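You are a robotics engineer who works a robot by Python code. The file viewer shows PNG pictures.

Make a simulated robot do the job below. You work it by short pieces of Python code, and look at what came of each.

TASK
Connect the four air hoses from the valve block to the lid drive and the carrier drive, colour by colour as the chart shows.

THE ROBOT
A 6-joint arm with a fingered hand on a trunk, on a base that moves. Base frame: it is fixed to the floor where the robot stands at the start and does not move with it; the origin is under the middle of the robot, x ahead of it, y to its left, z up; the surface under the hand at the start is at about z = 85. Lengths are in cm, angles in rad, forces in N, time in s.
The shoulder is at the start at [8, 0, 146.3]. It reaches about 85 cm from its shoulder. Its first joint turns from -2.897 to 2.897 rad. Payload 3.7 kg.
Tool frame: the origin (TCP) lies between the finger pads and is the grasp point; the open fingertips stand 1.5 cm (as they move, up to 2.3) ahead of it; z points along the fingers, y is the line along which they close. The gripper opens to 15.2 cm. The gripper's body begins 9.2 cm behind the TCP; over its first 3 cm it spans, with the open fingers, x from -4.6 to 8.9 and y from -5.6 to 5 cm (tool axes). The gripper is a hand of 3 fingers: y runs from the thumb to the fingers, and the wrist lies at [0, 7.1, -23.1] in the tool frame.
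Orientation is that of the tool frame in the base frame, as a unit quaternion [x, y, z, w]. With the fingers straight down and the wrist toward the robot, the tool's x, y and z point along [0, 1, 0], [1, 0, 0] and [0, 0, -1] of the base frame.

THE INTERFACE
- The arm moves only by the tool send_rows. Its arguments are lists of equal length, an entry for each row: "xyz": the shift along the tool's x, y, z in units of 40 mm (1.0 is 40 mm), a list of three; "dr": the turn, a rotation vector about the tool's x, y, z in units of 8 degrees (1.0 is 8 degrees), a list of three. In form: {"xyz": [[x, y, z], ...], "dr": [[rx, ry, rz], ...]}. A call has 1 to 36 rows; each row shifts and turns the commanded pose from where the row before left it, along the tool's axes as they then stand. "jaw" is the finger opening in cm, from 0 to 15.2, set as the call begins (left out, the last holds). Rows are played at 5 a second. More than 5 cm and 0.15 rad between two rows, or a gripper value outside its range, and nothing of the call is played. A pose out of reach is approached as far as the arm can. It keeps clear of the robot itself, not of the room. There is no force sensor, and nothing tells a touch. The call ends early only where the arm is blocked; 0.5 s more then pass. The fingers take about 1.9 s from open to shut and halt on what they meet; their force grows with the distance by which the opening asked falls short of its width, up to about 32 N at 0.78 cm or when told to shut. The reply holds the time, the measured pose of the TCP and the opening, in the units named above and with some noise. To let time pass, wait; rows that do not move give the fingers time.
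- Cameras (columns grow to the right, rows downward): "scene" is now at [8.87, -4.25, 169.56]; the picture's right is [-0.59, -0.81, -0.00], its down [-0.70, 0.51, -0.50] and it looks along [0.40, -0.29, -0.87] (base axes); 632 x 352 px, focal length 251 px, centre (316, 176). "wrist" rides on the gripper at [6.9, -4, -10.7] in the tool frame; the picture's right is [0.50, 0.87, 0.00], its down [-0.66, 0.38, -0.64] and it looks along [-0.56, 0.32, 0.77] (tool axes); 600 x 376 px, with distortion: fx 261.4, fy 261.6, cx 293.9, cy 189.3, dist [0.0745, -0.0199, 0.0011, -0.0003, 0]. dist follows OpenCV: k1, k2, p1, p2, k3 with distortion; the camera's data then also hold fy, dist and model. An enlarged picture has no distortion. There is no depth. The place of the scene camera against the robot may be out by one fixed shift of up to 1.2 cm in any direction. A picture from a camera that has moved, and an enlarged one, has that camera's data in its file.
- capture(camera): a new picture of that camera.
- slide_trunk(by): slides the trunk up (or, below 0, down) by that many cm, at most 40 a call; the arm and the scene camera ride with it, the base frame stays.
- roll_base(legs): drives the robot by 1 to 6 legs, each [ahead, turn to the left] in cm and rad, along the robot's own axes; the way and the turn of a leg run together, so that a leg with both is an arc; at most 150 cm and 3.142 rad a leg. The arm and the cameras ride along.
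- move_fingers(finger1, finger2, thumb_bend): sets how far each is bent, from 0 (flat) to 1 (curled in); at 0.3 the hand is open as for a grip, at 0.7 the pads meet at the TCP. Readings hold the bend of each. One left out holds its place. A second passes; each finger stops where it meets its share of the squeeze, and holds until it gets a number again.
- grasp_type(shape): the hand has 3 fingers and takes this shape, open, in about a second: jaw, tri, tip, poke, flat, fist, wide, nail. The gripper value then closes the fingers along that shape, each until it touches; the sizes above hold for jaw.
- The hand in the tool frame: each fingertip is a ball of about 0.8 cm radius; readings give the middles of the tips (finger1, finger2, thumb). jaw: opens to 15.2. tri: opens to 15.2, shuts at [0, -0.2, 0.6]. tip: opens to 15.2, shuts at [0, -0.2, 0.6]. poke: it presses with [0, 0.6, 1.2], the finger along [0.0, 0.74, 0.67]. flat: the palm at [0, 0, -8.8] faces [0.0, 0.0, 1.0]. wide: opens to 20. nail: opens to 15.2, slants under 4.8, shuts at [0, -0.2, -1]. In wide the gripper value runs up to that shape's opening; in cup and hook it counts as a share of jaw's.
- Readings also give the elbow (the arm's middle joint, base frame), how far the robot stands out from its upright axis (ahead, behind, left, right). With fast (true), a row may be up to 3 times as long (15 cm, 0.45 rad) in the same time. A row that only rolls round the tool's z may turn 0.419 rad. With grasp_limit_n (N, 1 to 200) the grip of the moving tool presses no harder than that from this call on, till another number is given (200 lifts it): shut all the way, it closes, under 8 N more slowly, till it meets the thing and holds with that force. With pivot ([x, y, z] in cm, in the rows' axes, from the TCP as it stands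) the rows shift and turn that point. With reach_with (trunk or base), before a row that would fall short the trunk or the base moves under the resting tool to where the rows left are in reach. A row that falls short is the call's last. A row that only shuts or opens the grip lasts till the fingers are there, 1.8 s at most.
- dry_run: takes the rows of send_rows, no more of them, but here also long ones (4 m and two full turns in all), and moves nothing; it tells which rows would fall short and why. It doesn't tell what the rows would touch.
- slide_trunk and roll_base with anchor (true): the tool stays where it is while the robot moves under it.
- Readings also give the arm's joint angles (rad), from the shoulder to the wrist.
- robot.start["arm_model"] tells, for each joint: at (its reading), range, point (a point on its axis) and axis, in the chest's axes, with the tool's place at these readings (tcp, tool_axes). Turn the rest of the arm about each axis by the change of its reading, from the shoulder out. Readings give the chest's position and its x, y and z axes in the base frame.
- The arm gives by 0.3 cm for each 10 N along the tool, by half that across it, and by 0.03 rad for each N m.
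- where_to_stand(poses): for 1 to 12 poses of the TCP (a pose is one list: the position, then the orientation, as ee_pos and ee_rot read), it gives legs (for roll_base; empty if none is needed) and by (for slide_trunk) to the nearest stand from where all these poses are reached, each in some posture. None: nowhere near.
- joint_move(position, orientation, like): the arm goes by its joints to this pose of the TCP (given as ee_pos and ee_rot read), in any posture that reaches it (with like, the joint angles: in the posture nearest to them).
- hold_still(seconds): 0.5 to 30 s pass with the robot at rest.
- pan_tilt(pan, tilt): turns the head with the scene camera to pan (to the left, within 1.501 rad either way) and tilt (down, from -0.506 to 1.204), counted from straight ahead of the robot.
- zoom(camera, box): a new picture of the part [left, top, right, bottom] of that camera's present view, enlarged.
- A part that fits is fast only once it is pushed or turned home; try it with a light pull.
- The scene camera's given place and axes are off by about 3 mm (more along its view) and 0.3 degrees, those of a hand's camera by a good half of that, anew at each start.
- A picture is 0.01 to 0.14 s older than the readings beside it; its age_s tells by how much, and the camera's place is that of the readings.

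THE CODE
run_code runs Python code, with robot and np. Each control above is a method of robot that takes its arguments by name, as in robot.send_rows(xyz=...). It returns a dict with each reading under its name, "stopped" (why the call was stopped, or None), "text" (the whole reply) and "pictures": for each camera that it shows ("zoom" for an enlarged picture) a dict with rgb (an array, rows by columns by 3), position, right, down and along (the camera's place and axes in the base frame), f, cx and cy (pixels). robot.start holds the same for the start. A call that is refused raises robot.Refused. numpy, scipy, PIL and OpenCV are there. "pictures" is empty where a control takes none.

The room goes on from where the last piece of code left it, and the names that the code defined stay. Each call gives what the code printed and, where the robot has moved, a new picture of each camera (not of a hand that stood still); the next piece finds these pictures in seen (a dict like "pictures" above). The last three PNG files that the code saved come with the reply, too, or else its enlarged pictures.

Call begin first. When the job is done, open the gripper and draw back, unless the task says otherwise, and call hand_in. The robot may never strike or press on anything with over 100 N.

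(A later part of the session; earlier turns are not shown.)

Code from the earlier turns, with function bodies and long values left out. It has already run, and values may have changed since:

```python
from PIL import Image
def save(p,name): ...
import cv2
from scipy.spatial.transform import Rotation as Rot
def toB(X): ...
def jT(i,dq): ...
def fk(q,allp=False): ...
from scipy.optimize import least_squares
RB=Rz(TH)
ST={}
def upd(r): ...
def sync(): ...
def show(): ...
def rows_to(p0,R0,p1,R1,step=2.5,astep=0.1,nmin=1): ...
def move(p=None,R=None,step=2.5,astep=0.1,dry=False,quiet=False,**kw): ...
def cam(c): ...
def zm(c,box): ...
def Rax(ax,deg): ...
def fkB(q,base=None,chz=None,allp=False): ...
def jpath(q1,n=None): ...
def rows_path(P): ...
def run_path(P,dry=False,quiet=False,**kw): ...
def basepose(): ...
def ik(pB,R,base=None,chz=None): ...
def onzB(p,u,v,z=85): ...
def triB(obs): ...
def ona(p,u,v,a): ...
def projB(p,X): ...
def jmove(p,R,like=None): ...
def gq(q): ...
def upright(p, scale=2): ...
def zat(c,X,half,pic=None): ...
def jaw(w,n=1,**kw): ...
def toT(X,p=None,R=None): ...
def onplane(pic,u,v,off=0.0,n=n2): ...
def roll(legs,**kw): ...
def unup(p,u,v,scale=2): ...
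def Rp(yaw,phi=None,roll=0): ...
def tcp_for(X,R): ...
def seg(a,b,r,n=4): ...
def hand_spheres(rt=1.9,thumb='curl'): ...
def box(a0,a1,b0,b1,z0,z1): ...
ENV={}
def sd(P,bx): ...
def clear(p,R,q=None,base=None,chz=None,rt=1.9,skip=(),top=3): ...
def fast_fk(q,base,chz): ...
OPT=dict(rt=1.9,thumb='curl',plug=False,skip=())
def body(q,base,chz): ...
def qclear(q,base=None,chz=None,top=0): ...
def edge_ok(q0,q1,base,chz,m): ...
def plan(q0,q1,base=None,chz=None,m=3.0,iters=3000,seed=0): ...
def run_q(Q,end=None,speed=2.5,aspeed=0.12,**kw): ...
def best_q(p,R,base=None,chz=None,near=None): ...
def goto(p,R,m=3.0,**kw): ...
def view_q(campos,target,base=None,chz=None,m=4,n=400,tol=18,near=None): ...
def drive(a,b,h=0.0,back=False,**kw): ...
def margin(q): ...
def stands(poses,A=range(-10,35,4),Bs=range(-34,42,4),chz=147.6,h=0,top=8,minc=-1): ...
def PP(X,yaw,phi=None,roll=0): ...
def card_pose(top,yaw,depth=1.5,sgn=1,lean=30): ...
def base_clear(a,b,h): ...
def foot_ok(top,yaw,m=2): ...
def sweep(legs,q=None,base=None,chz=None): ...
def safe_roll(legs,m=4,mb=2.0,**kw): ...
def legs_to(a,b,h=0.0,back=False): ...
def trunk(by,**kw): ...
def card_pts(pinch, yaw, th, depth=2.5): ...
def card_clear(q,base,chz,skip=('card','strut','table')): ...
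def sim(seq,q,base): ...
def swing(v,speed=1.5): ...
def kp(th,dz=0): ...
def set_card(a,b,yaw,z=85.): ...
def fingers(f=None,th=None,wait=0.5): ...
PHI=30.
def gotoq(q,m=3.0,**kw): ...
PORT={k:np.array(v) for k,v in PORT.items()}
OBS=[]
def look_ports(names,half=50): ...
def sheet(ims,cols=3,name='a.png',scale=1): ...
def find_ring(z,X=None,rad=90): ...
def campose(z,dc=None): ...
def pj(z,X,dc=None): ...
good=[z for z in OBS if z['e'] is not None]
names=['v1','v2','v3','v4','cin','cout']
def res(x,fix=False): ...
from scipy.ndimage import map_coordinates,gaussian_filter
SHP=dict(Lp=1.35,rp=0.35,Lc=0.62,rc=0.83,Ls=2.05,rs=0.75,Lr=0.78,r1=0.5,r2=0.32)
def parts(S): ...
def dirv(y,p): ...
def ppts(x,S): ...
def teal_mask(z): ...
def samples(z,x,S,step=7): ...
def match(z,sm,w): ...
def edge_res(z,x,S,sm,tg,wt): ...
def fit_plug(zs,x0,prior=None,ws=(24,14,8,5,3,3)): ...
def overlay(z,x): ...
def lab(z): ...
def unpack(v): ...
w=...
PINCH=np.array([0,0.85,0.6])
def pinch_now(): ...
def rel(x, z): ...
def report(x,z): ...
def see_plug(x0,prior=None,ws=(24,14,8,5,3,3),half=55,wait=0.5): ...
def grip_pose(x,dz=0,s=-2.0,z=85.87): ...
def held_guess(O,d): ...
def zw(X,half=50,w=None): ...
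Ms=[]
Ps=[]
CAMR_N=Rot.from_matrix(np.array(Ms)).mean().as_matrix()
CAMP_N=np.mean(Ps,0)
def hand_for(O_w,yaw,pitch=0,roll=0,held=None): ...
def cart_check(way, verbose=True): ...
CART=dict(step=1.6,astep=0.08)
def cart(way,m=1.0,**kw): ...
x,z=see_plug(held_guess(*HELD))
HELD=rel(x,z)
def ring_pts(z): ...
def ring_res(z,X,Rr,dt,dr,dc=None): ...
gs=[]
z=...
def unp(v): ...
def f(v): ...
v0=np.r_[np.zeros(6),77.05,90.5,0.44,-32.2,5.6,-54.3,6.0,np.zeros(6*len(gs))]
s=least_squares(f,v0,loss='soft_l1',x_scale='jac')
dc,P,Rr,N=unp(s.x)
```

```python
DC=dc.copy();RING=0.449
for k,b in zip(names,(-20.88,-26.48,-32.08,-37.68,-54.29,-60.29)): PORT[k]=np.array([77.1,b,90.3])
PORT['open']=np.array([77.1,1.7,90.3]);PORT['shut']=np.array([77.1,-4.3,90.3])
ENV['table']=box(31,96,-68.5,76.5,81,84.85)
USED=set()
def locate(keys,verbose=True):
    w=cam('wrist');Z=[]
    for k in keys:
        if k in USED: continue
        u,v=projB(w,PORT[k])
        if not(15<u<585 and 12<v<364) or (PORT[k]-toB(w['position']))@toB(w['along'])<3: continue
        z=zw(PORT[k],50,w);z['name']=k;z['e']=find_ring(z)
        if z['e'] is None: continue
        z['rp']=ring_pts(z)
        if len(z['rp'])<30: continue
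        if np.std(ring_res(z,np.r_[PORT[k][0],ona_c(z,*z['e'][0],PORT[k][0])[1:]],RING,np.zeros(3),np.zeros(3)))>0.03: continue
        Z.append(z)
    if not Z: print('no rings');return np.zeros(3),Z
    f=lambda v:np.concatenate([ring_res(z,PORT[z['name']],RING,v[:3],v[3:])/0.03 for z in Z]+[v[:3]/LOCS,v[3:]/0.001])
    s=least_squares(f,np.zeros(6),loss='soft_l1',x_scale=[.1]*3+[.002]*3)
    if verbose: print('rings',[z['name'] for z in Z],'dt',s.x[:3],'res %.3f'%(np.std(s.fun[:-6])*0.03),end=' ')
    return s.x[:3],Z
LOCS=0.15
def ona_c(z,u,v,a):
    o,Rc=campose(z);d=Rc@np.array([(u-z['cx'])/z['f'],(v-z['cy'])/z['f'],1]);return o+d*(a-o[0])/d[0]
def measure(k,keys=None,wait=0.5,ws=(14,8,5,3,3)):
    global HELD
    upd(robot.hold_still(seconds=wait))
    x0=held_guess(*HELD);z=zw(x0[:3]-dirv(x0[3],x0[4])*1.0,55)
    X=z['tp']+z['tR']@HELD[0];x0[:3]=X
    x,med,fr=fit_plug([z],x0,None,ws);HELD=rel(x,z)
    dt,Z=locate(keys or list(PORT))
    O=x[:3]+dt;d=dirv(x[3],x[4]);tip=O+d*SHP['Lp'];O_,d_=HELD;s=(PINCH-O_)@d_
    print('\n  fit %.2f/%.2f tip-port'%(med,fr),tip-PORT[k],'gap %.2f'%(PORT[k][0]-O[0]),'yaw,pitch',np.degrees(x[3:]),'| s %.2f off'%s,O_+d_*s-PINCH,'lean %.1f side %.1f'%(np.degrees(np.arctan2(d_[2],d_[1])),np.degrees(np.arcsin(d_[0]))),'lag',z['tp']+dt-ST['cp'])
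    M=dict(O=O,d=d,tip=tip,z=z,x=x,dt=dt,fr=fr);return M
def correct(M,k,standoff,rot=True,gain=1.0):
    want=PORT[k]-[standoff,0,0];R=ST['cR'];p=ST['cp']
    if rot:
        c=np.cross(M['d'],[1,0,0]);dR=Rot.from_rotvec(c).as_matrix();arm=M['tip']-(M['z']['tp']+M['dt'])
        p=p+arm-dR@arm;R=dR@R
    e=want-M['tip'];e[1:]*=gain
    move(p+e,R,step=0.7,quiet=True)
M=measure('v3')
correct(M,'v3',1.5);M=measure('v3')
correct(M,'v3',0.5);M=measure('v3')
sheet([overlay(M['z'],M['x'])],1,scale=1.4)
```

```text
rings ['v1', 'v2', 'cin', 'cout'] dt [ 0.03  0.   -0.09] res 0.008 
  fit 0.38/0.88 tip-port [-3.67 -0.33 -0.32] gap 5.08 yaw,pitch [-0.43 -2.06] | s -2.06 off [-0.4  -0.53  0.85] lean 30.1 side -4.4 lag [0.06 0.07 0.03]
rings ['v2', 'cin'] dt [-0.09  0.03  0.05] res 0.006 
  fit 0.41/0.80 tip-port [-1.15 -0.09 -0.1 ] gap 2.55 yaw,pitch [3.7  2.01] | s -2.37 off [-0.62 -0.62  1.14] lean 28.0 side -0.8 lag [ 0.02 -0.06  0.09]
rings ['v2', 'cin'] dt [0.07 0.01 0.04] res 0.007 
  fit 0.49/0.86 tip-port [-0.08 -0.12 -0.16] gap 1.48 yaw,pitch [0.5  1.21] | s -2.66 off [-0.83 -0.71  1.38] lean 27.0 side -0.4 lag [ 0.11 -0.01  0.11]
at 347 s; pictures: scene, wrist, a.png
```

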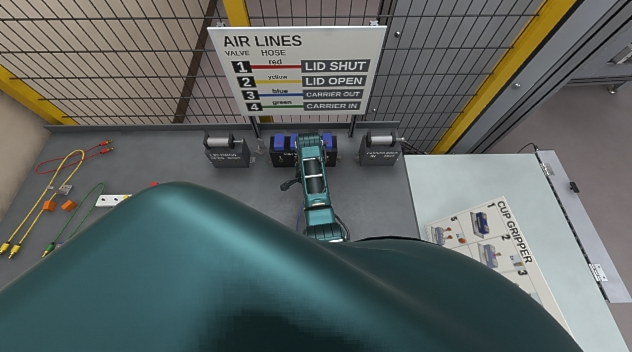

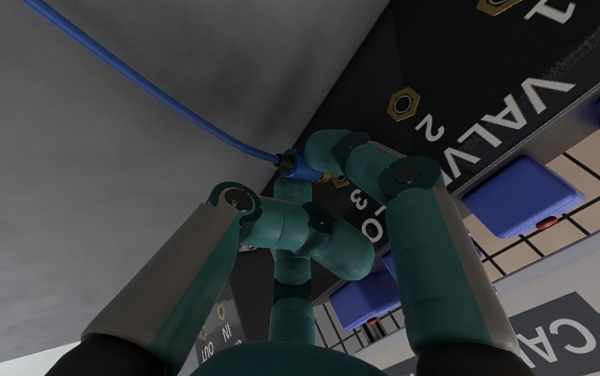

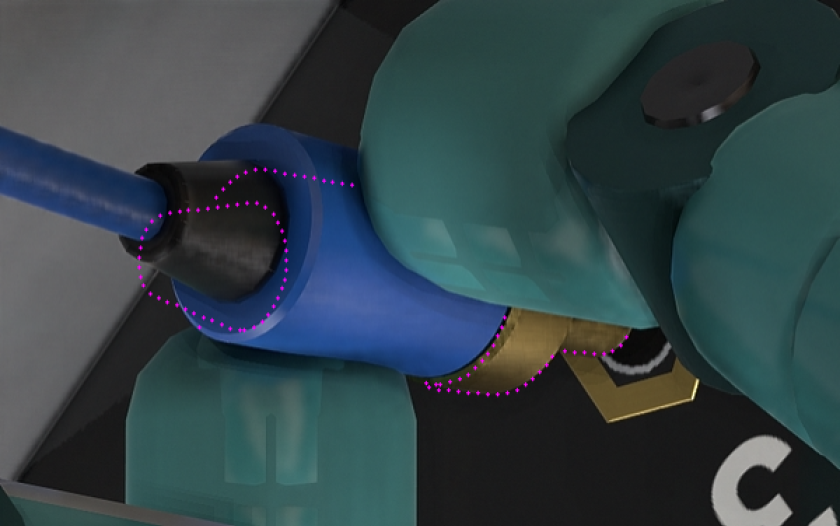

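```python
def score(z,x):
    sm=samples(z,x,SHP)
    if len(sm)<20: return 0
    tg,wt=match(z,sm,4);d=np.abs(((sm[:,4:6]-tg)*sm[:,6:8]).sum(1));return float(np.mean(np.clip(wt*2,0,1)*(d<1.6)))
def robust_fit(z,x0,prior=None,good=0.8,n=14,sp=0.25,sa=4):
    rng=np.random.default_rng(0);best=None
    for i in range(n):
        xi=np.array(x0,float)
        if i>1: xi+=np.r_[rng.normal(0,sp,3),np.radians(rng.normal(0,sa,2))]
        try:
            x,med,fr=fit_plug([z],xi,prior,(8,5,3,3) if i==0 else (30,20,14,8,5,3,3));sc=score(z,x)
        except Exception as e: continue
        if best is None or sc>best[0]: best=(sc,x,med)
        if sc>good: break
    return best[1],best[2],best[0]
def see_plug(x0,prior=None,half=55,wait=0.5,**kw):
    if wait: upd(robot.hold_still(seconds=wait))
    z=zw(x0[:3]-dirv(x0[3],x0[4])*1.0,half)
    x,med,fr=robust_fit(z,x0,prior,**kw);print('fit med %.2f score %.2f'%(med,fr),end=' ');report(x,z);return x,z
def measure(k,keys=None,wait=0.5):
    global HELD
    upd(robot.hold_still(seconds=wait))
    x0=held_guess(*HELD);z=zw(x0[:3]-dirv(x0[3],x0[4])*1.0,55)
    x0[:3]=z['tp']+z['tR']@HELD[0]
    x,med,fr=robust_fit(z,x0)
    if fr>0.6: HELD=rel(x,z)
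    dt,Z=locate(keys or list(PORT))
    O=x[:3]+dt;d=dirv(x[3],x[4]);tip=O+d*SHP['Lp'];O_,d_=rel(x,z);s=(PINCH-O_)@d_
    print('\n  fit %.2f/%.2f tip-port'%(med,fr),tip-PORT[k],'gap %.2f'%(PORT[k][0]-O[0]),'yaw,pitch',np.degrees(x[3:]),'| s %.2f off'%s,O_+d_*s-PINCH,'lean %.1f side %.1f'%(np.degrees(np.arctan2(d_[2],d_[1])),np.degrees(np.arcsin(d_[0]))),'lag',z['tp']+dt-ST['cp'])
    return dict(O=O,d=d,tip=tip,z=z,x=x,dt=dt,fr=fr)
d0=np.array([np.sin(np.radians(-5.6)),np.cos(np.radians(28)),np.sin(np.radians(28))]);d0/=np.linalg.norm(d0)
HELD=(PINCH+[-0.13,-0.29,0.53]+d0*1.64+CAMR_N@DC[:3],d0)
M=measure('v3');sheet([overlay(M['z'],M['x'])],1,scale=1.4)
```

```text
rings ['v2', 'cin', 'cout'] dt [0.09 0.02 0.03] res 0.008 
  fit 0.49/0.93 tip-port [-1.24  0.47  0.56] gap 2.64 yaw,pitch [-4.76  0.1 ] | s -1.53 off [ 0.04 -0.35  0.66] lean 28.1 side -5.6 lag [ 0.12 -0.01  0.1 ]
at 348 s; pictures: scene, wrist, a.png
```

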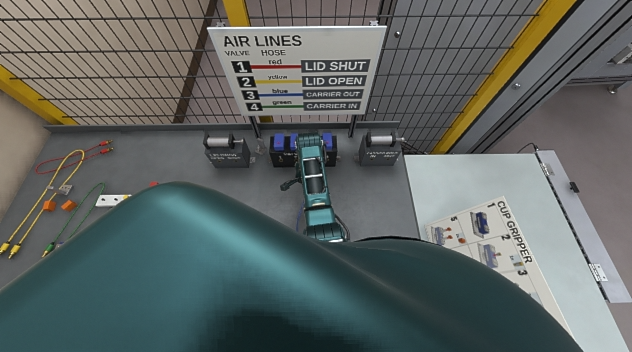

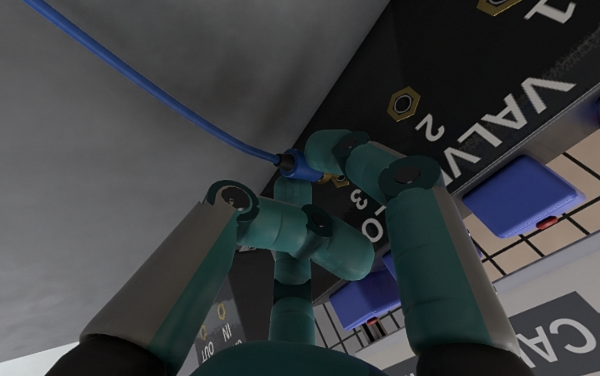

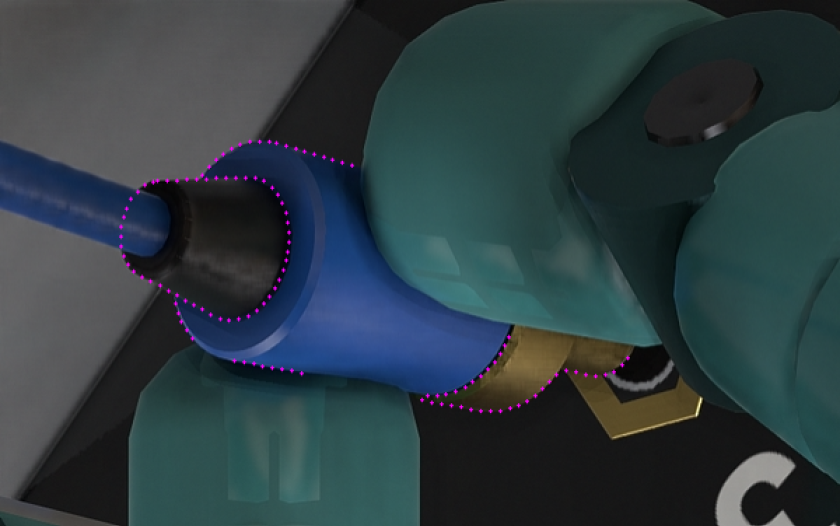

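```python
correct(M,'v3',1.0);M=measure('v3')
correct(M,'v3',0.4);M=measure('v3')
sheet([overlay(M['z'],M['x'])],1,scale=1.4)
```

```text
rings ['v2'] dt [-0.02  0.04  0.06] res 0.007 
  fit 0.46/0.90 tip-port [-1.11 -0.02 -0.08] gap 2.51 yaw,pitch [ 0.15 -0.08] | s -1.55 off [ 0.03 -0.36  0.68] lean 28.1 side -5.8 lag [-0.   -0.02  0.05]
rings ['v2'] dt [0.01 0.04 0.02] res 0.006 
  fit 0.46/0.86 tip-port [-0.45 -0.04  0.1 ] gap 1.86 yaw,pitch [-0.53 -0.12] | s -1.52 off [ 0.05 -0.35  0.66] lean 28.2 side -5.8 lag [-0.03 -0.04  0.13]
at 351 s; pictures: scene, wrist, a.png
```

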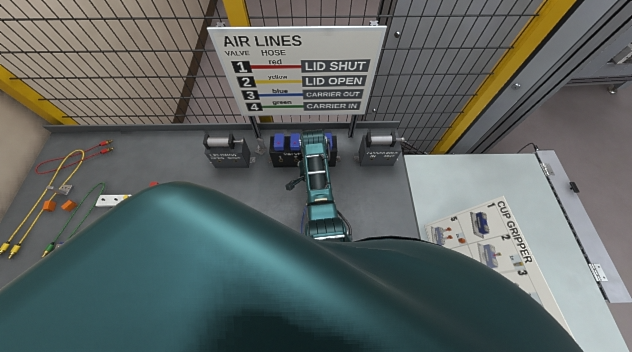

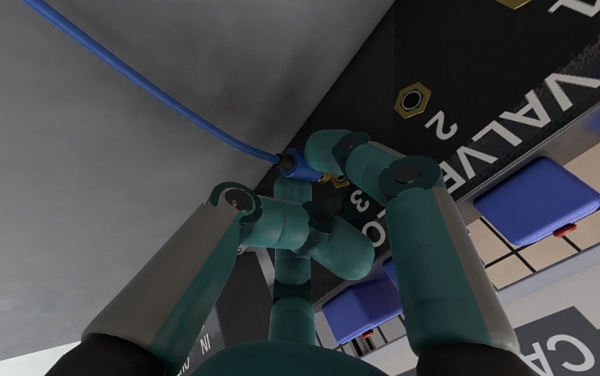

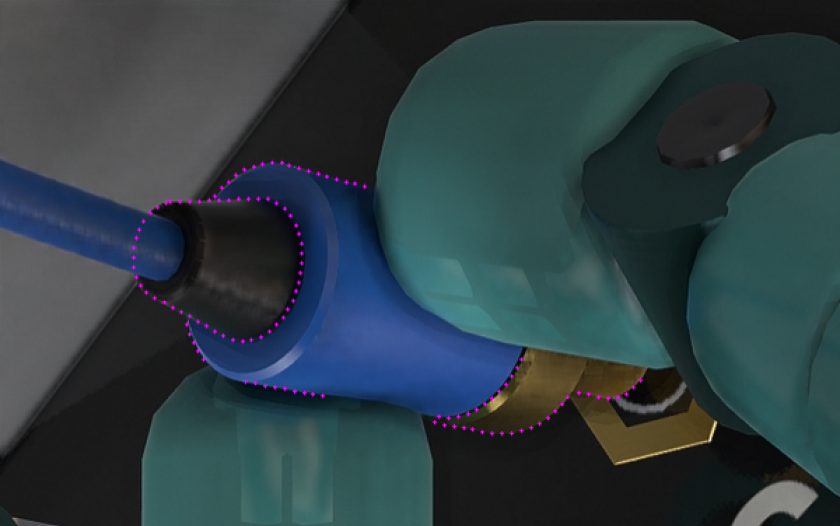

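```python
ims=[]
move(ST['cp']+[0.2,0.03,-0.08],quiet=True);M=measure('v3');ims.append(overlay(M['z'],M['x']))
move(ST['cp']+[0.6,0,0],step=0.3,quiet=True);M=measure('v3');ims.append(overlay(M['z'],M['x']))
sheet(ims,2,scale=1.3)
```

```text
rings ['v2'] dt [-0.04 -0.03 -0.05] res 0.007 
  fit 0.49/0.88 tip-port [-0.25 -0.03 -0.  ] gap 1.65 yaw,pitch [-0.55 -0.13] | s -1.51 off [ 0.06 -0.34  0.65] lean 28.3 side -5.9 lag [-0.01 -0.07  0.1 ]
rings ['v2'] dt [-0.02 -0.12  0.14] res 0.006 
  fit 0.49/0.86 tip-port [ 0.33 -0.    0.03] gap 1.08 yaw,pitch [-0.5   1.27] | s -1.46 off [ 0.06 -0.32  0.65] lean 26.8 side -6.0 lag [-0.01 -0.06  0.05]
at 353 s; pictures: scene, wrist, a.png
```

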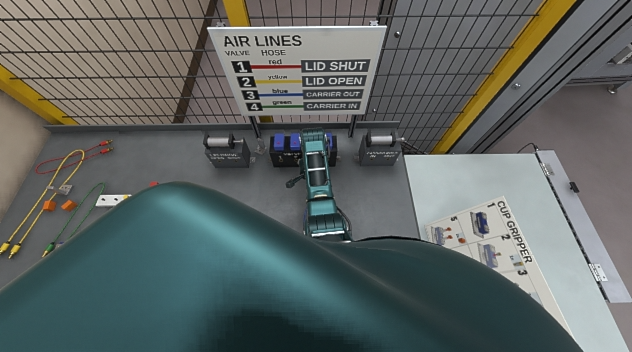

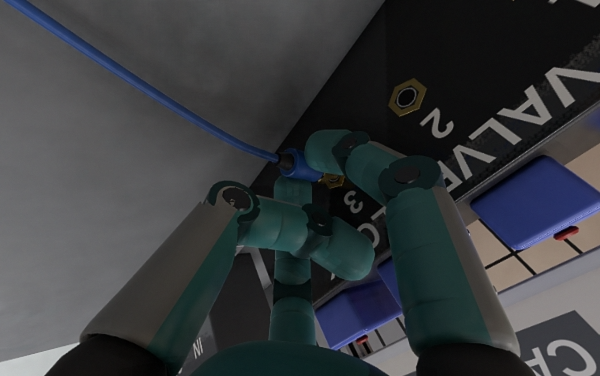

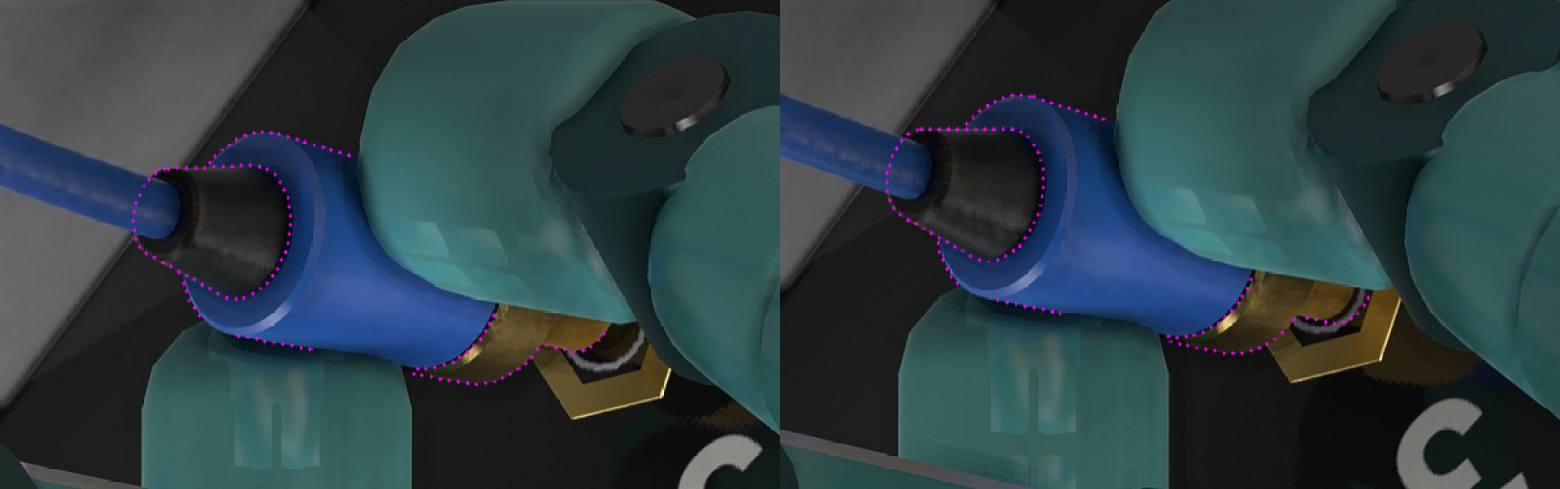

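```python
ims=[]
for st in (0.5,0.4,0.3):
    move(ST['cp']+[st,0,0],step=0.3,quiet=True);M=measure('v3');ims.append(overlay(M['z'],M['x']));print(ST['r']['fingertips'])
sheet(ims,3)
```

```text
rings ['v2'] dt [-0.08  0.06 -0.01] res 0.007 
  fit 0.47/0.87 tip-port [0.66 0.02 0.07] gap 0.74 yaw,pitch [-0.96  1.49] | s -1.42 off [ 0.08 -0.31  0.64] lean 26.5 side -6.3 lag [-0.13 -0.03  0.07]
[[1.39, 0.78, 0.84], [-0.93, 0.63, 0.55], [-0.01, 2.93, -3.95]]
rings ['v2'] dt [ 0.04 -0.04  0.01] res 0.006 
  fit 0.47/0.87 tip-port [ 0.7  -0.01  0.09] gap 0.70 yaw,pitch [-1.37 -0.29] | s -1.42 off [ 0.07 -0.34  0.66] lean 28.0 side -6.8 lag [-0.47 -0.02  0.21]
[[1.39, 0.78, 0.84], [-0.93, 0.63, 0.55], [-0.01, 2.93, -3.95]]
rings ['v2'] dt [-0.   -0.1  -0.01] res 0.006 
  fit 0.46/0.86 tip-port [ 0.8  -0.    0.08] gap 0.61 yaw,pitch [-1.33  0.57] | s -1.38 off [ 0.08 -0.32  0.66] lean 27.0 side -6.9 lag [-0.65 -0.03  0.15]
[[1.39, 0.78, 0.84], [-0.93, 0.63, 0.55], [-0.01, 2.93, -3.95]]
at 357 s; pictures: scene, wrist, a.png
```

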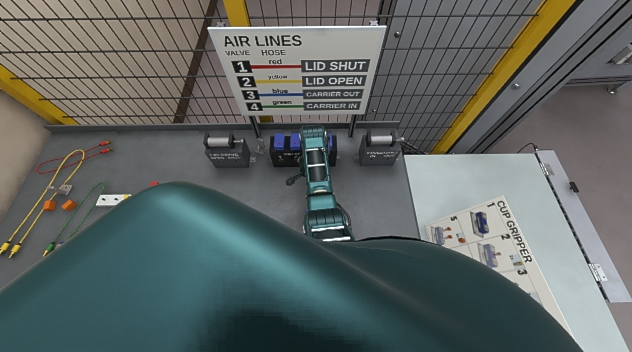

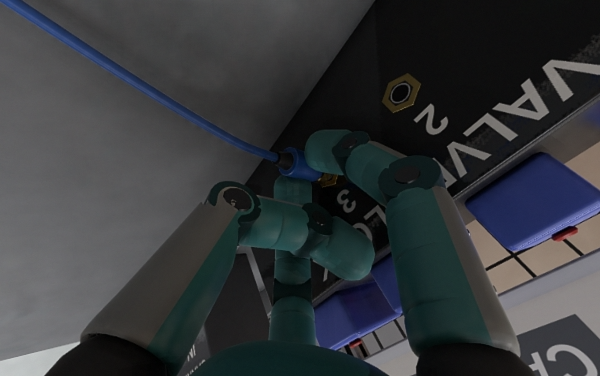

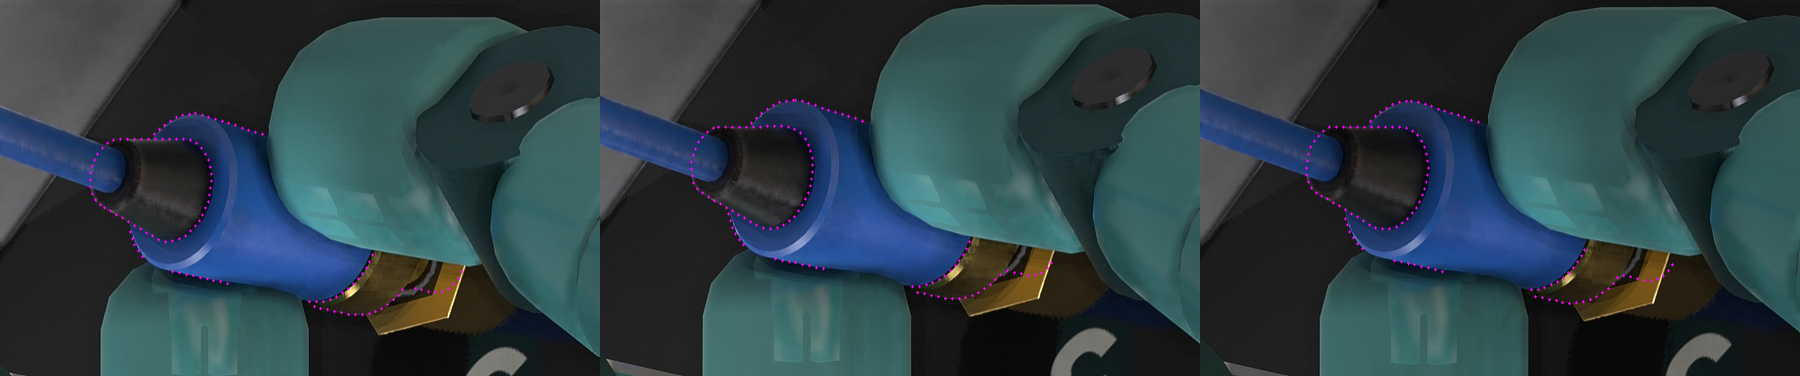

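```python
ims=[]
for st in (0.2,0.2,0.2):
    move(ST['cp']+[st,0,-0.03],step=0.3,quiet=True);M=measure('v3');ims.append(overlay(M['z'],M['x']));print(ST['r']['fingertips'],'rot',np.degrees(Rot.from_matrix(M['z']['tR']@ST['cR'].T).as_rotvec()))
    if PORT['v3'][0]-M['O'][0]<0.15: break
sheet(ims,3)
```

```text
rings ['v2'] dt [-0.01  0.11  0.03] res 0.006 
  fit 0.49/0.84 tip-port [0.88 0.   0.07] gap 0.53 yaw,pitch [-1.32  1.15] | s -1.35 off [ 0.08 -0.31  0.65] lean 26.4 side -6.8 lag [-0.75 -0.04  0.14]
[[1.39, 0.78, 0.84], [-0.93, 0.63, 0.55], [-0.01, 2.93, -3.95]] rot [-0.01  0.69 -0.04]
rings ['v2'] dt [0.02 0.02 0.04] res 0.007 
  fit 0.48/0.85 tip-port [0.95 0.   0.08] gap 0.46 yaw,pitch [-0.89  1.64] | s -1.31 off [ 0.08 -0.31  0.66] lean 25.8 side -6.5 lag [-0.84 -0.06  0.15]
[[1.39, 0.78, 0.84], [-0.93, 0.63, 0.55], [-0.01, 2.93, -3.95]] rot [0.01 0.86 0.12]
rings ['v2'] dt [0.04 0.01 0.05] res 0.006 
  fit 0.46/0.85 tip-port [ 1.3  -0.    0.08] gap 0.10 yaw,pitch [-0.8   1.01] | s -1.32 off [ 0.08 -0.32  0.66] lean 26.6 side -6.4 lag [-0.68 -0.07  0.22]
[[1.39, 0.78, 0.84], [-0.93, 0.63, 0.55], [-0.01, 2.93, -3.95]] rot [-0.    0.7   0.05]
at 360 s; pictures: scene, wrist, a.png
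```

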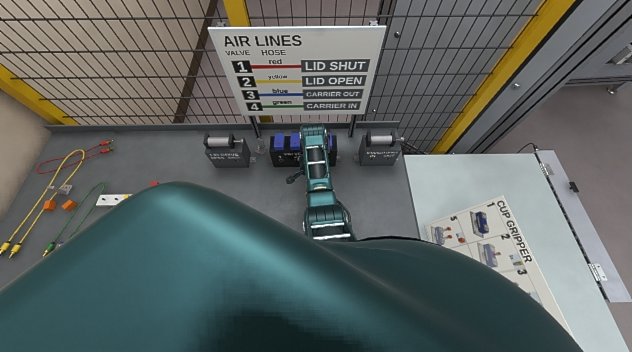

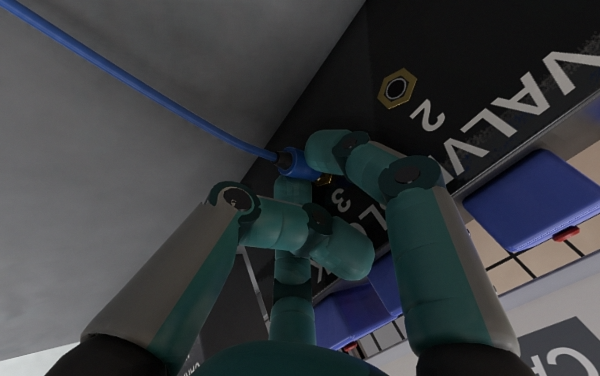

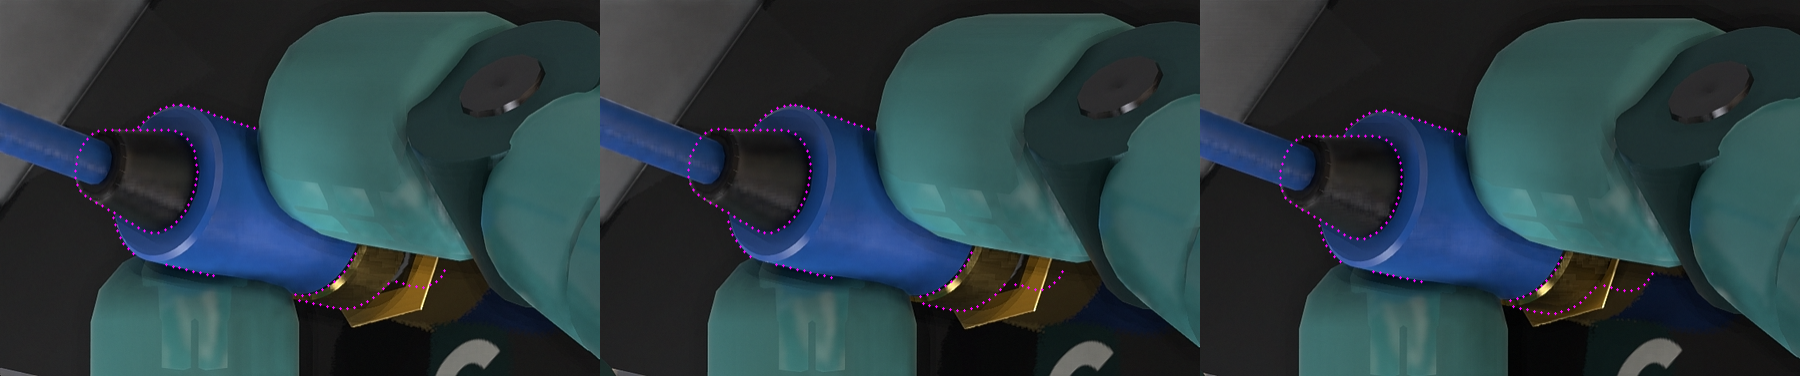

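```python
ims=[]
move(ST['cp']+[0.25,0,0],quiet=True);M=measure('v3');ims.append(overlay(M['z'],M['x']))
lag=M['z']['tp']+M['dt']-ST['cp']
move(ST['cp']+[lag[0],0,0.05],step=0.3,quiet=True);M=measure('v3');ims.append(overlay(M['z'],M['x']))
move(ST['cp']+[-0.4,0,0],step=0.2,quiet=True);M=measure('v3');ims.append(overlay(M['z'],M['x']))
sheet(ims,3)
```

```text
rings ['v2'] dt [0.04 0.01 0.05] res 0.006 
  fit 0.48/0.87 tip-port [1.3  0.   0.09] gap 0.10 yaw,pitch [-0.54  1.24] | s -1.28 off [ 0.09 -0.3   0.64] lean 26.3 side -6.1 lag [-0.9  -0.08  0.2 ]
rings ['v2'] dt [-0.07 -0.05  0.02] res 0.006 
  fit 0.48/0.86 tip-port [1.37 0.01 0.05] gap 0.03 yaw,pitch [-0.36  0.63] | s -1.39 off [ 0.08 -0.35  0.69] lean 27.3 side -5.8 lag [-0.04 -0.07  0.2 ]
rings ['v2'] dt [-0.06  0.09  0.01] res 0.006 
  fit 0.46/0.84 tip-port [1.36 0.   0.06] gap 0.04 yaw,pitch [-0.38  1.18] | s -1.48 off [ 0.07 -0.36  0.71] lean 27.2 side -5.8 lag [ 0.25 -0.06  0.19]
at 363 s; pictures: scene, wrist, a.png
```

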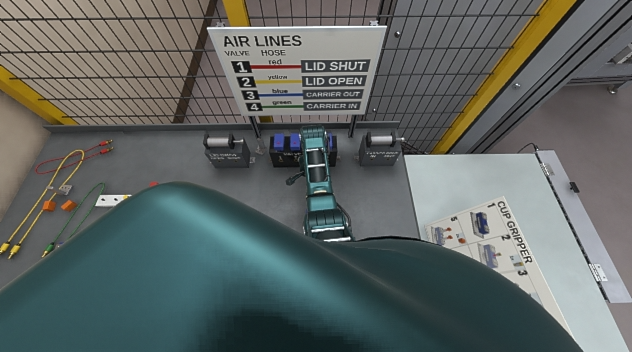

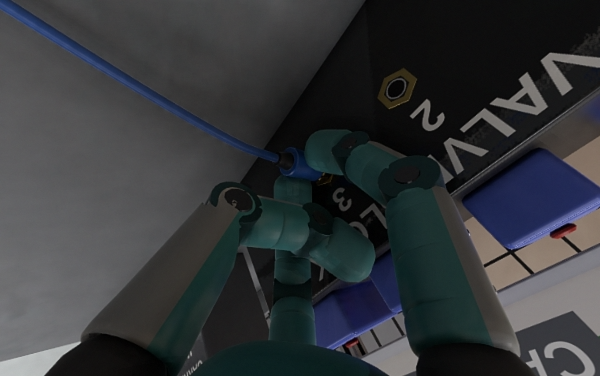

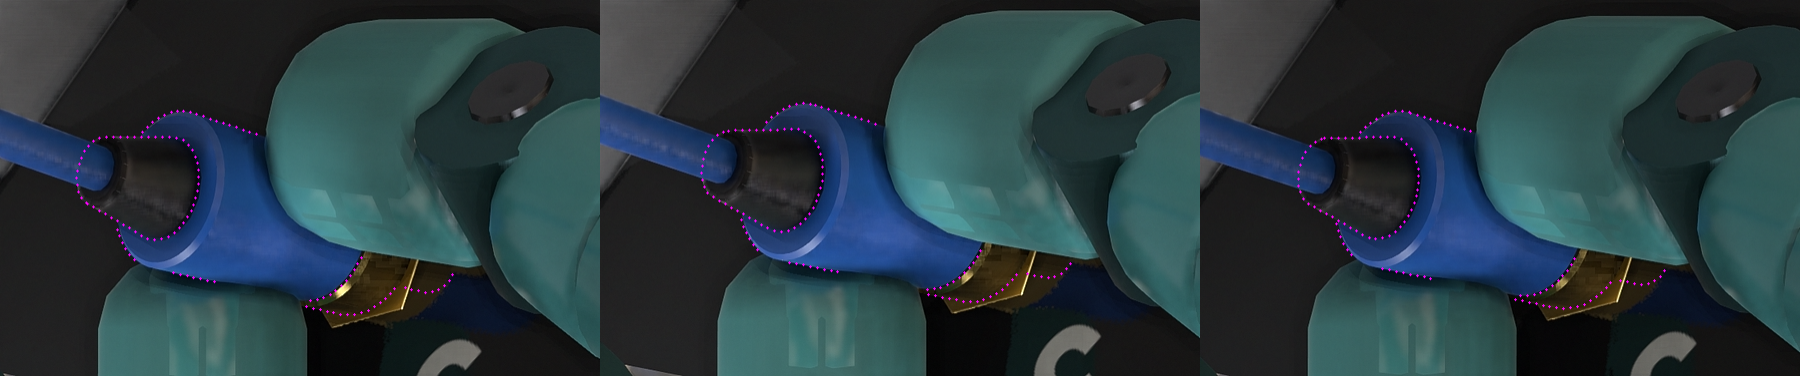

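```python
def release():
    fingers(0.645,wait=0.3);move(ST['cp']+[-0.6,0,0.2],quiet=True);fingers(0.615,wait=0)
    OPT.update(rt=2.6,plug=False)
    cart([(ST['cp']+[-0.5,0,3.2],Rax('y',-4)@ST['cR'])],m=-1)
move(ST['cp']+[0.3,0,0],quiet=True);release();USED.add('v3')
w=cam('wrist');z=zw(PORT['v3']-[1.5,0,0],60,w);save(z,'a.png')
gotoq([0.0,0.45,0,1.9,0,-1.9,-2.0],m=4)
r=robot.pan_tilt(pan=1.2,tilt=1.15)
```

```text
Traceback (most recent call last):
  File "code77", line 6, in <module>
    move(ST['cp']+[0.3,0,0],quiet=True);release();USED.add('v3')
                                        ~~~~~~~^^
  File "code77", line 3, in release
    fingers(0.645,wait=0.3);move(ST['cp']+[-0.6,0,0.2],quiet=True);fingers(0.615,wait=0)
    ~~~~~~~^^^^^^^^^^^^^^^^
  File "code52", line 17, in fingers
    if wait: upd(robot.hold_still(seconds=wait))
                 ~~~~~~~~~~~~~~~~^^^^^^^^^^^^^^
Refused: 0.3 is not a number from 0.5 to 30
at 365 s; pictures: scene, wrist
```

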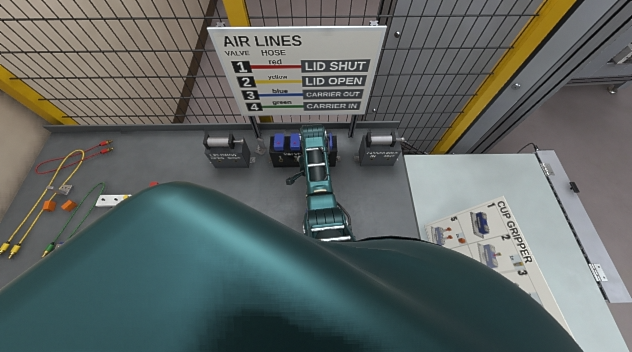

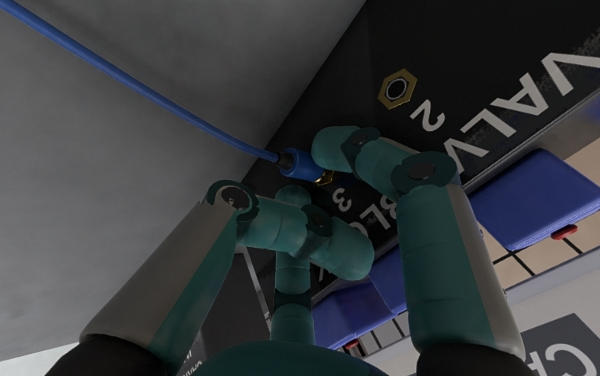

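```python
def release():
    fingers(0.645,wait=0.5);move(ST['cp']+[-0.6,0,0.2],quiet=True);fingers(0.615,wait=0)
    OPT.update(rt=2.6,plug=False)
    cart([(ST['cp']+[-0.5,0,3.2],Rax('y',-4)@ST['cR'])],m=-1)
release();USED.add('v3')
w=cam('wrist');z=zw(PORT['v3']-[1.5,0,0],60,w);save(z,'a.png')
def add_plug_env(k): ENV['p_'+k]=box(71.5,77.1,PORT[k][1]-0.8,PORT[k][1]+0.8,85,91.1)
add_plug_env('v3')
gotoq([0.0,0.45,0,1.9,0,-1.9,-2.0],m=4)
r=robot.pan_tilt(pan=1.4,tilt=1.2)
```

```text
bend [0.64, 0.64, 1.0] [[1.72, 1.01, 0.58], [-1.71, 1.07, 0.57], [-0.02, 2.85, -4.01]]
bend [0.61, 0.61, 0.99] [[2.25, 1.37, 0.57], [-2.17, 1.38, 0.62], [-0.02, 2.85, -4.01]]
path ok: margin 0.09 (0.25, 'valve', 'f2') end q [-0.86  0.33  0.    1.41 -0.01 -1.88  0.  ] 4 rows
t 369.1 p [ 73.31 -32.12  94.48] cmd [ 73.48 -32.16  94.43] rot err deg 0.19 open 3.83 q [-0.87  0.33  0.    1.43 -0.01 -1.89  0.01] base [ 20.83 -31.15] -0.76 chestz 147.81 stopped None
t 373.8 p [ 65.18 -61.74 112.89] cmd [ 65.18 -61.79 112.81] rot err deg 0.29 open 3.83 q [-0.    0.45  0.    1.91 -0.   -1.91 -2.  ] base [ 20.83 -31.15] -0.76 chestz 147.72 stopped None
at 375 s; pictures: scene, wrist, a.png
```

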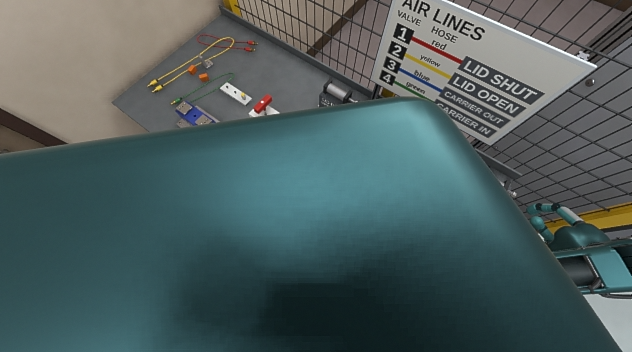

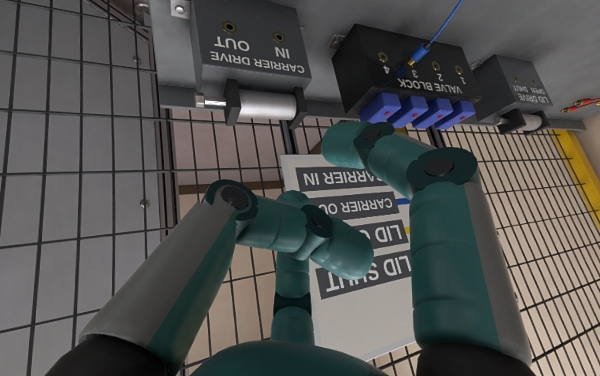

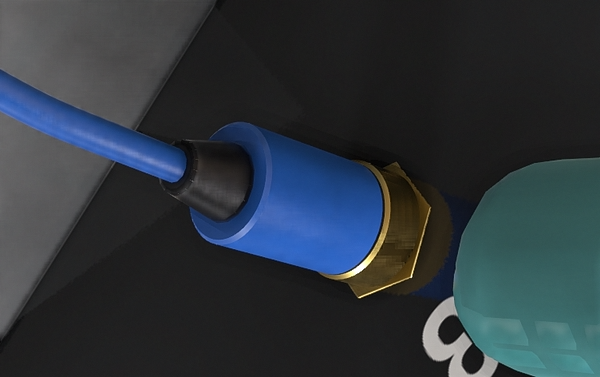

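```python
def ortho(P,a0=28,a1=97,b0=-72,b1=80,res=0.1,z=85.2,grid=True):
    A,B=np.meshgrid(np.arange(a1,a0,-res),np.arange(b1,b0,-res),indexing='ij')
    X=np.stack([A,B,np.full_like(A,z)],-1).reshape(-1,3);out=np.zeros((*A.shape,3),np.uint8);best=np.full(A.shape,1e9)
    for p in P:
        o=toB(p['position']);Rc=RB.T@np.array([p['right'],p['down'],p['along']]).T;c=(X-o)@Rc
        zc=np.maximum(c[:,2],1e-3);x=c[:,0]/zc;y=c[:,1]/zc;r2=x*x+y*y;k=1
        if p.get('dist') is not None: k=1+p['dist'][0]*r2+p['dist'][1]*r2*r2
        u=(p['cx']+p['f']*x*k).reshape(A.shape).astype(np.float32);v=(p['cy']+p['f']*y*k).reshape(A.shape).astype(np.float32)
        H,Wd=p['rgb'].shape[:2];ok=(u>=0)&(u<Wd-1)&(v>=0)&(v<H-1)&((c[:,2]>1)&(r2<2.3)).reshape(A.shape)
        im=cv2.remap(p['rgb'],u,v,cv2.INTER_CUBIC);cost=(c[:,2]/p['f']).reshape(A.shape).copy()
        if p.get('dist') is not None:
            hm=np.zeros((H,Wd),np.uint8);cv2.fillPoly(hm,[np.array([(70,376),(205,175),(310,180),(315,115),(400,115),(490,145),(545,376)])],1)
            cost+=cv2.remap(hm,u,v,cv2.INTER_NEAREST)*10.0
        m=ok&(cost<best);out[m]=im[m];best[m]=cost[m]
    if grid:
        for a in range(int(np.ceil(a0/10)*10),int(a1),10):
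            y=int((a1-a)/res);out[y,::6]=255;cv2.putText(out,str(a),(2,y-2),0,0.45,(255,255,0),1)
        for b in range(int(np.ceil(b0/10)*10),int(b1),10):
            x=int((b1-b)/res);out[::6,x]=255;cv2.putText(out,str(b),(x+2,12),0,0.45,(255,255,0),1)
    return out
def wview(campos,target,m=4,**kw):
    b=view_q(np.array(campos,float),target,m=m,**kw);assert b is not None,'no view'
    gotoq(b[1],m=m,quiet=True);upd(robot.hold_still(seconds=0.5));return cam('wrist')
r=robot.pan_tilt(pan=0.4,tilt=1.1)
V=[wview([62,-30,128],[50,-25,85]),wview([58,-5,128],[48,-3,85])]
Image.fromarray(ortho(V+[cam('scene')])).save('a.png')
```

```text
at 385 s; pictures: scene, wrist, a.png
```

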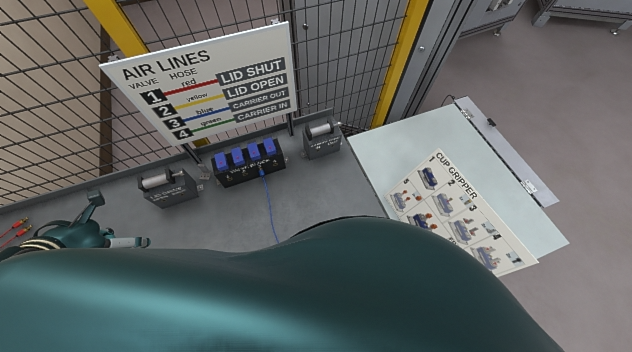

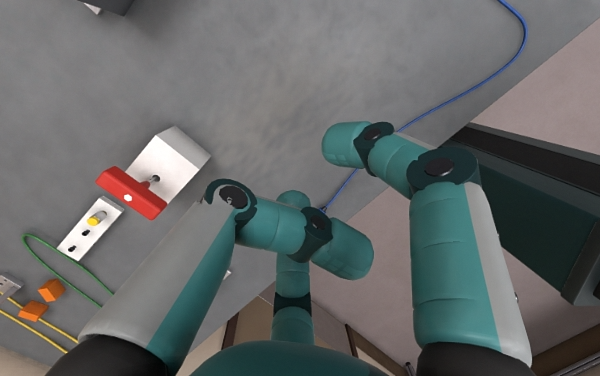

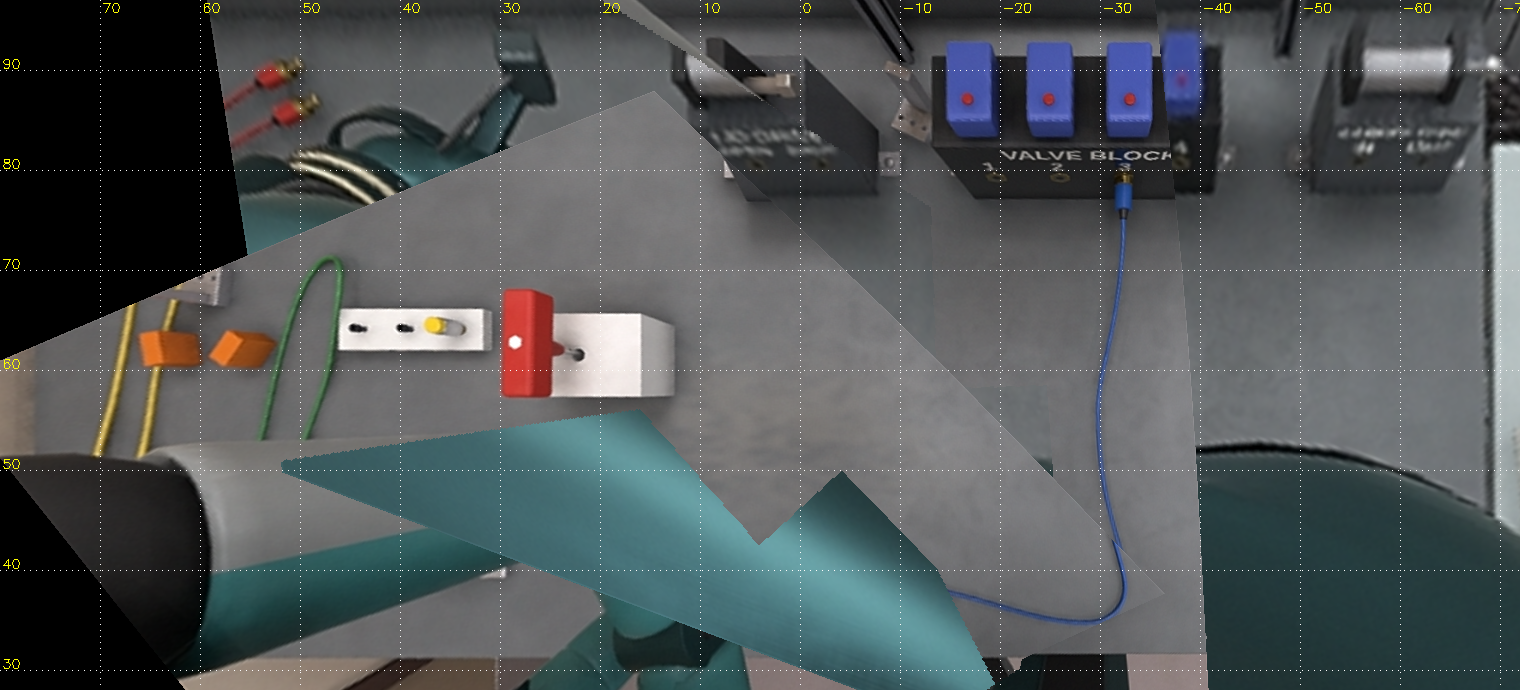

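```python
ZP=85.6
def grip_pose(x,dz=0,s=-2.25,z=85.95):
    X=x[:3]+dirv(x[3],0)*s;X[2]=z+dz;return PP(X,np.degrees(x[3]))
table_prior=lambda x:np.array([(x[2]-ZP)*5,(x[4]-0.02)*30])
def hover(x0,dz=4.2,m=2.5):
    OPT.update(rt=2.6,plug=False,thumb='curl')
    q=best_q(*grip_pose(x0,dz));assert q is not None,'no ik';gotoq(q,m=m)
    upd(robot.hold_still(seconds=0.5));return cam('wrist')
xb=np.r_[36.4,8.8,ZP,np.radians(95.6),0.02]
w=hover(xb)
```

```text
t 389.2 p [36.67  5.58 90.38] cmd [36.72  5.53 90.24] rot err deg 0.25 open 3.85 q [-2.06  0.26  0.    1.38 -0.07 -1.8  -0.38] base [ 20.83 -31.15] -0.76 chestz 147.61 stopped None
at 390 s; pictures: scene, wrist
```

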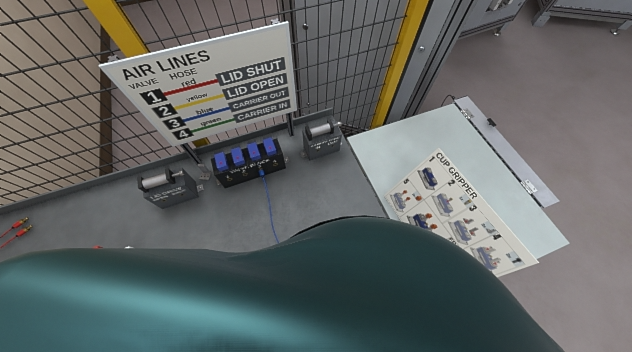

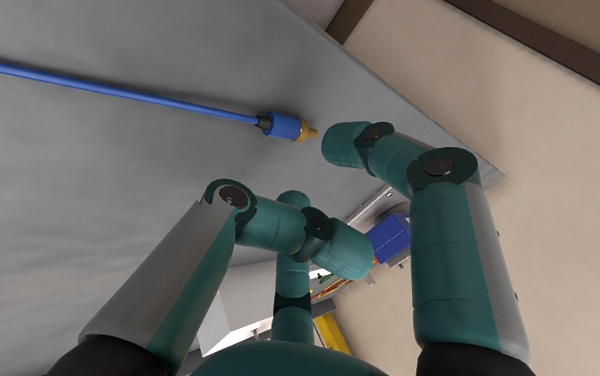

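```python
def descend(x0,ims):
    x,z=see_plug(x0,table_prior);ims.append(overlay(z,x));assert score(z,x)>0.6
    cart([grip_pose(x,2.5)],m=-1)
    move(*grip_pose(x,0.6),step=0.8,quiet=True)
    x,z=see_plug(x,table_prior);ims.append(overlay(z,x));assert score(z,x)>0.6
    return x,z
def seat_and_close(x,z,ims,h=0.42,s=-2.25,lift=3.0):
    global HELD
    # put the pinch point h above the axis, at s along it
    d=dirv(x[3],0);want=x[:3]+d*s+[0,0,h];have=z['tp']+z['tR']@PINCH
    move(ST['cp']+want-have,quiet=True)
    x,z=see_plug(x,table_prior)
    fingers(0.655,wait=0);fingers(0.74,wait=1.0)
    x,z=see_plug(x);HELD=rel(x,z);ims.append(overlay(z,x))
    OPT.update(rt=1.6,plug=True)
    move(ST['cp']+[0,0,lift],step=0.6,quiet=True)
    x,z=see_plug(held_guess(*HELD),wait=1.0);HELD=rel(x,z);ims.append(overlay(z,x));print(ST['r']['fingertips'])
    return x,z
ims=[];x,z=descend(xb,ims);x,z=seat_and_close(x,z,ims);sheet(ims,2)
```

```text
fit med 0.05 score 0.95 plug [36.22  8.99 85.64] yaw,pitch [95.96  1.55] | grip at s=-2.18 axis off (tool) [-0.22 -2.26  4.17] lean 28.5 side 0.3
path ok: margin 0.19 (2.98, 'table', 'f1') end q [-2.06  0.27  0.    1.3  -0.07 -1.73 -0.39] 3 rows
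t 391.1 p [36.25  5.84 88.63] cmd [36.56  5.73 88.54] rot err deg 0.32 open 3.84 q [-2.07  0.26  0.    1.31 -0.07 -1.73 -0.38] base [ 20.83 -31.15] -0.76 chestz 147.61 stopped None
fit med 0.44 score 0.95 plug [36.32  8.91 85.55] yaw,pitch [95.95  1.43] | grip at s=-2.11 axis off (tool) [-0.45 -0.57  1.04] lean 28.6 side -0.2
fit med 0.47 score 0.94 plug [36.34  8.82 85.55] yaw,pitch [95.92  1.37] | grip at s=-2.28 axis off (tool) [ 0.05 -0.23  0.42] lean 28.7 side -0.3
bend [0.65, 0.66, 1.0] [[1.59, 0.81, 0.57], [-1.44, 0.76, 0.52], [-0.02, 2.85, -4.01]]
bend [0.66, 0.68, 1.0] [[1.36, 0.91, 0.71], [-1.07, 0.57, 0.61], [-0.02, 2.85, -4.01]]
fit med 0.43 score 0.89 plug [36.65  8.81 85.64] yaw,pitch [89.16  1.63] | grip at s=-2.12 axis off (tool) [ 0.03 -0.31  0.57] lean 28.6 side -7.0
fit med 0.48 score 0.90 plug [36.57  8.86 88.35] yaw,pitch [88.26  1.82] | grip at s=-2.15 axis off (tool) [ 0.03 -0.35  0.66] lean 28.2 side -7.9
[[1.36, 0.91, 0.71], [-1.04, 0.62, 0.65], [-0.02, 2.85, -4.01]]
at 400 s; pictures: scene, wrist, a.png
```

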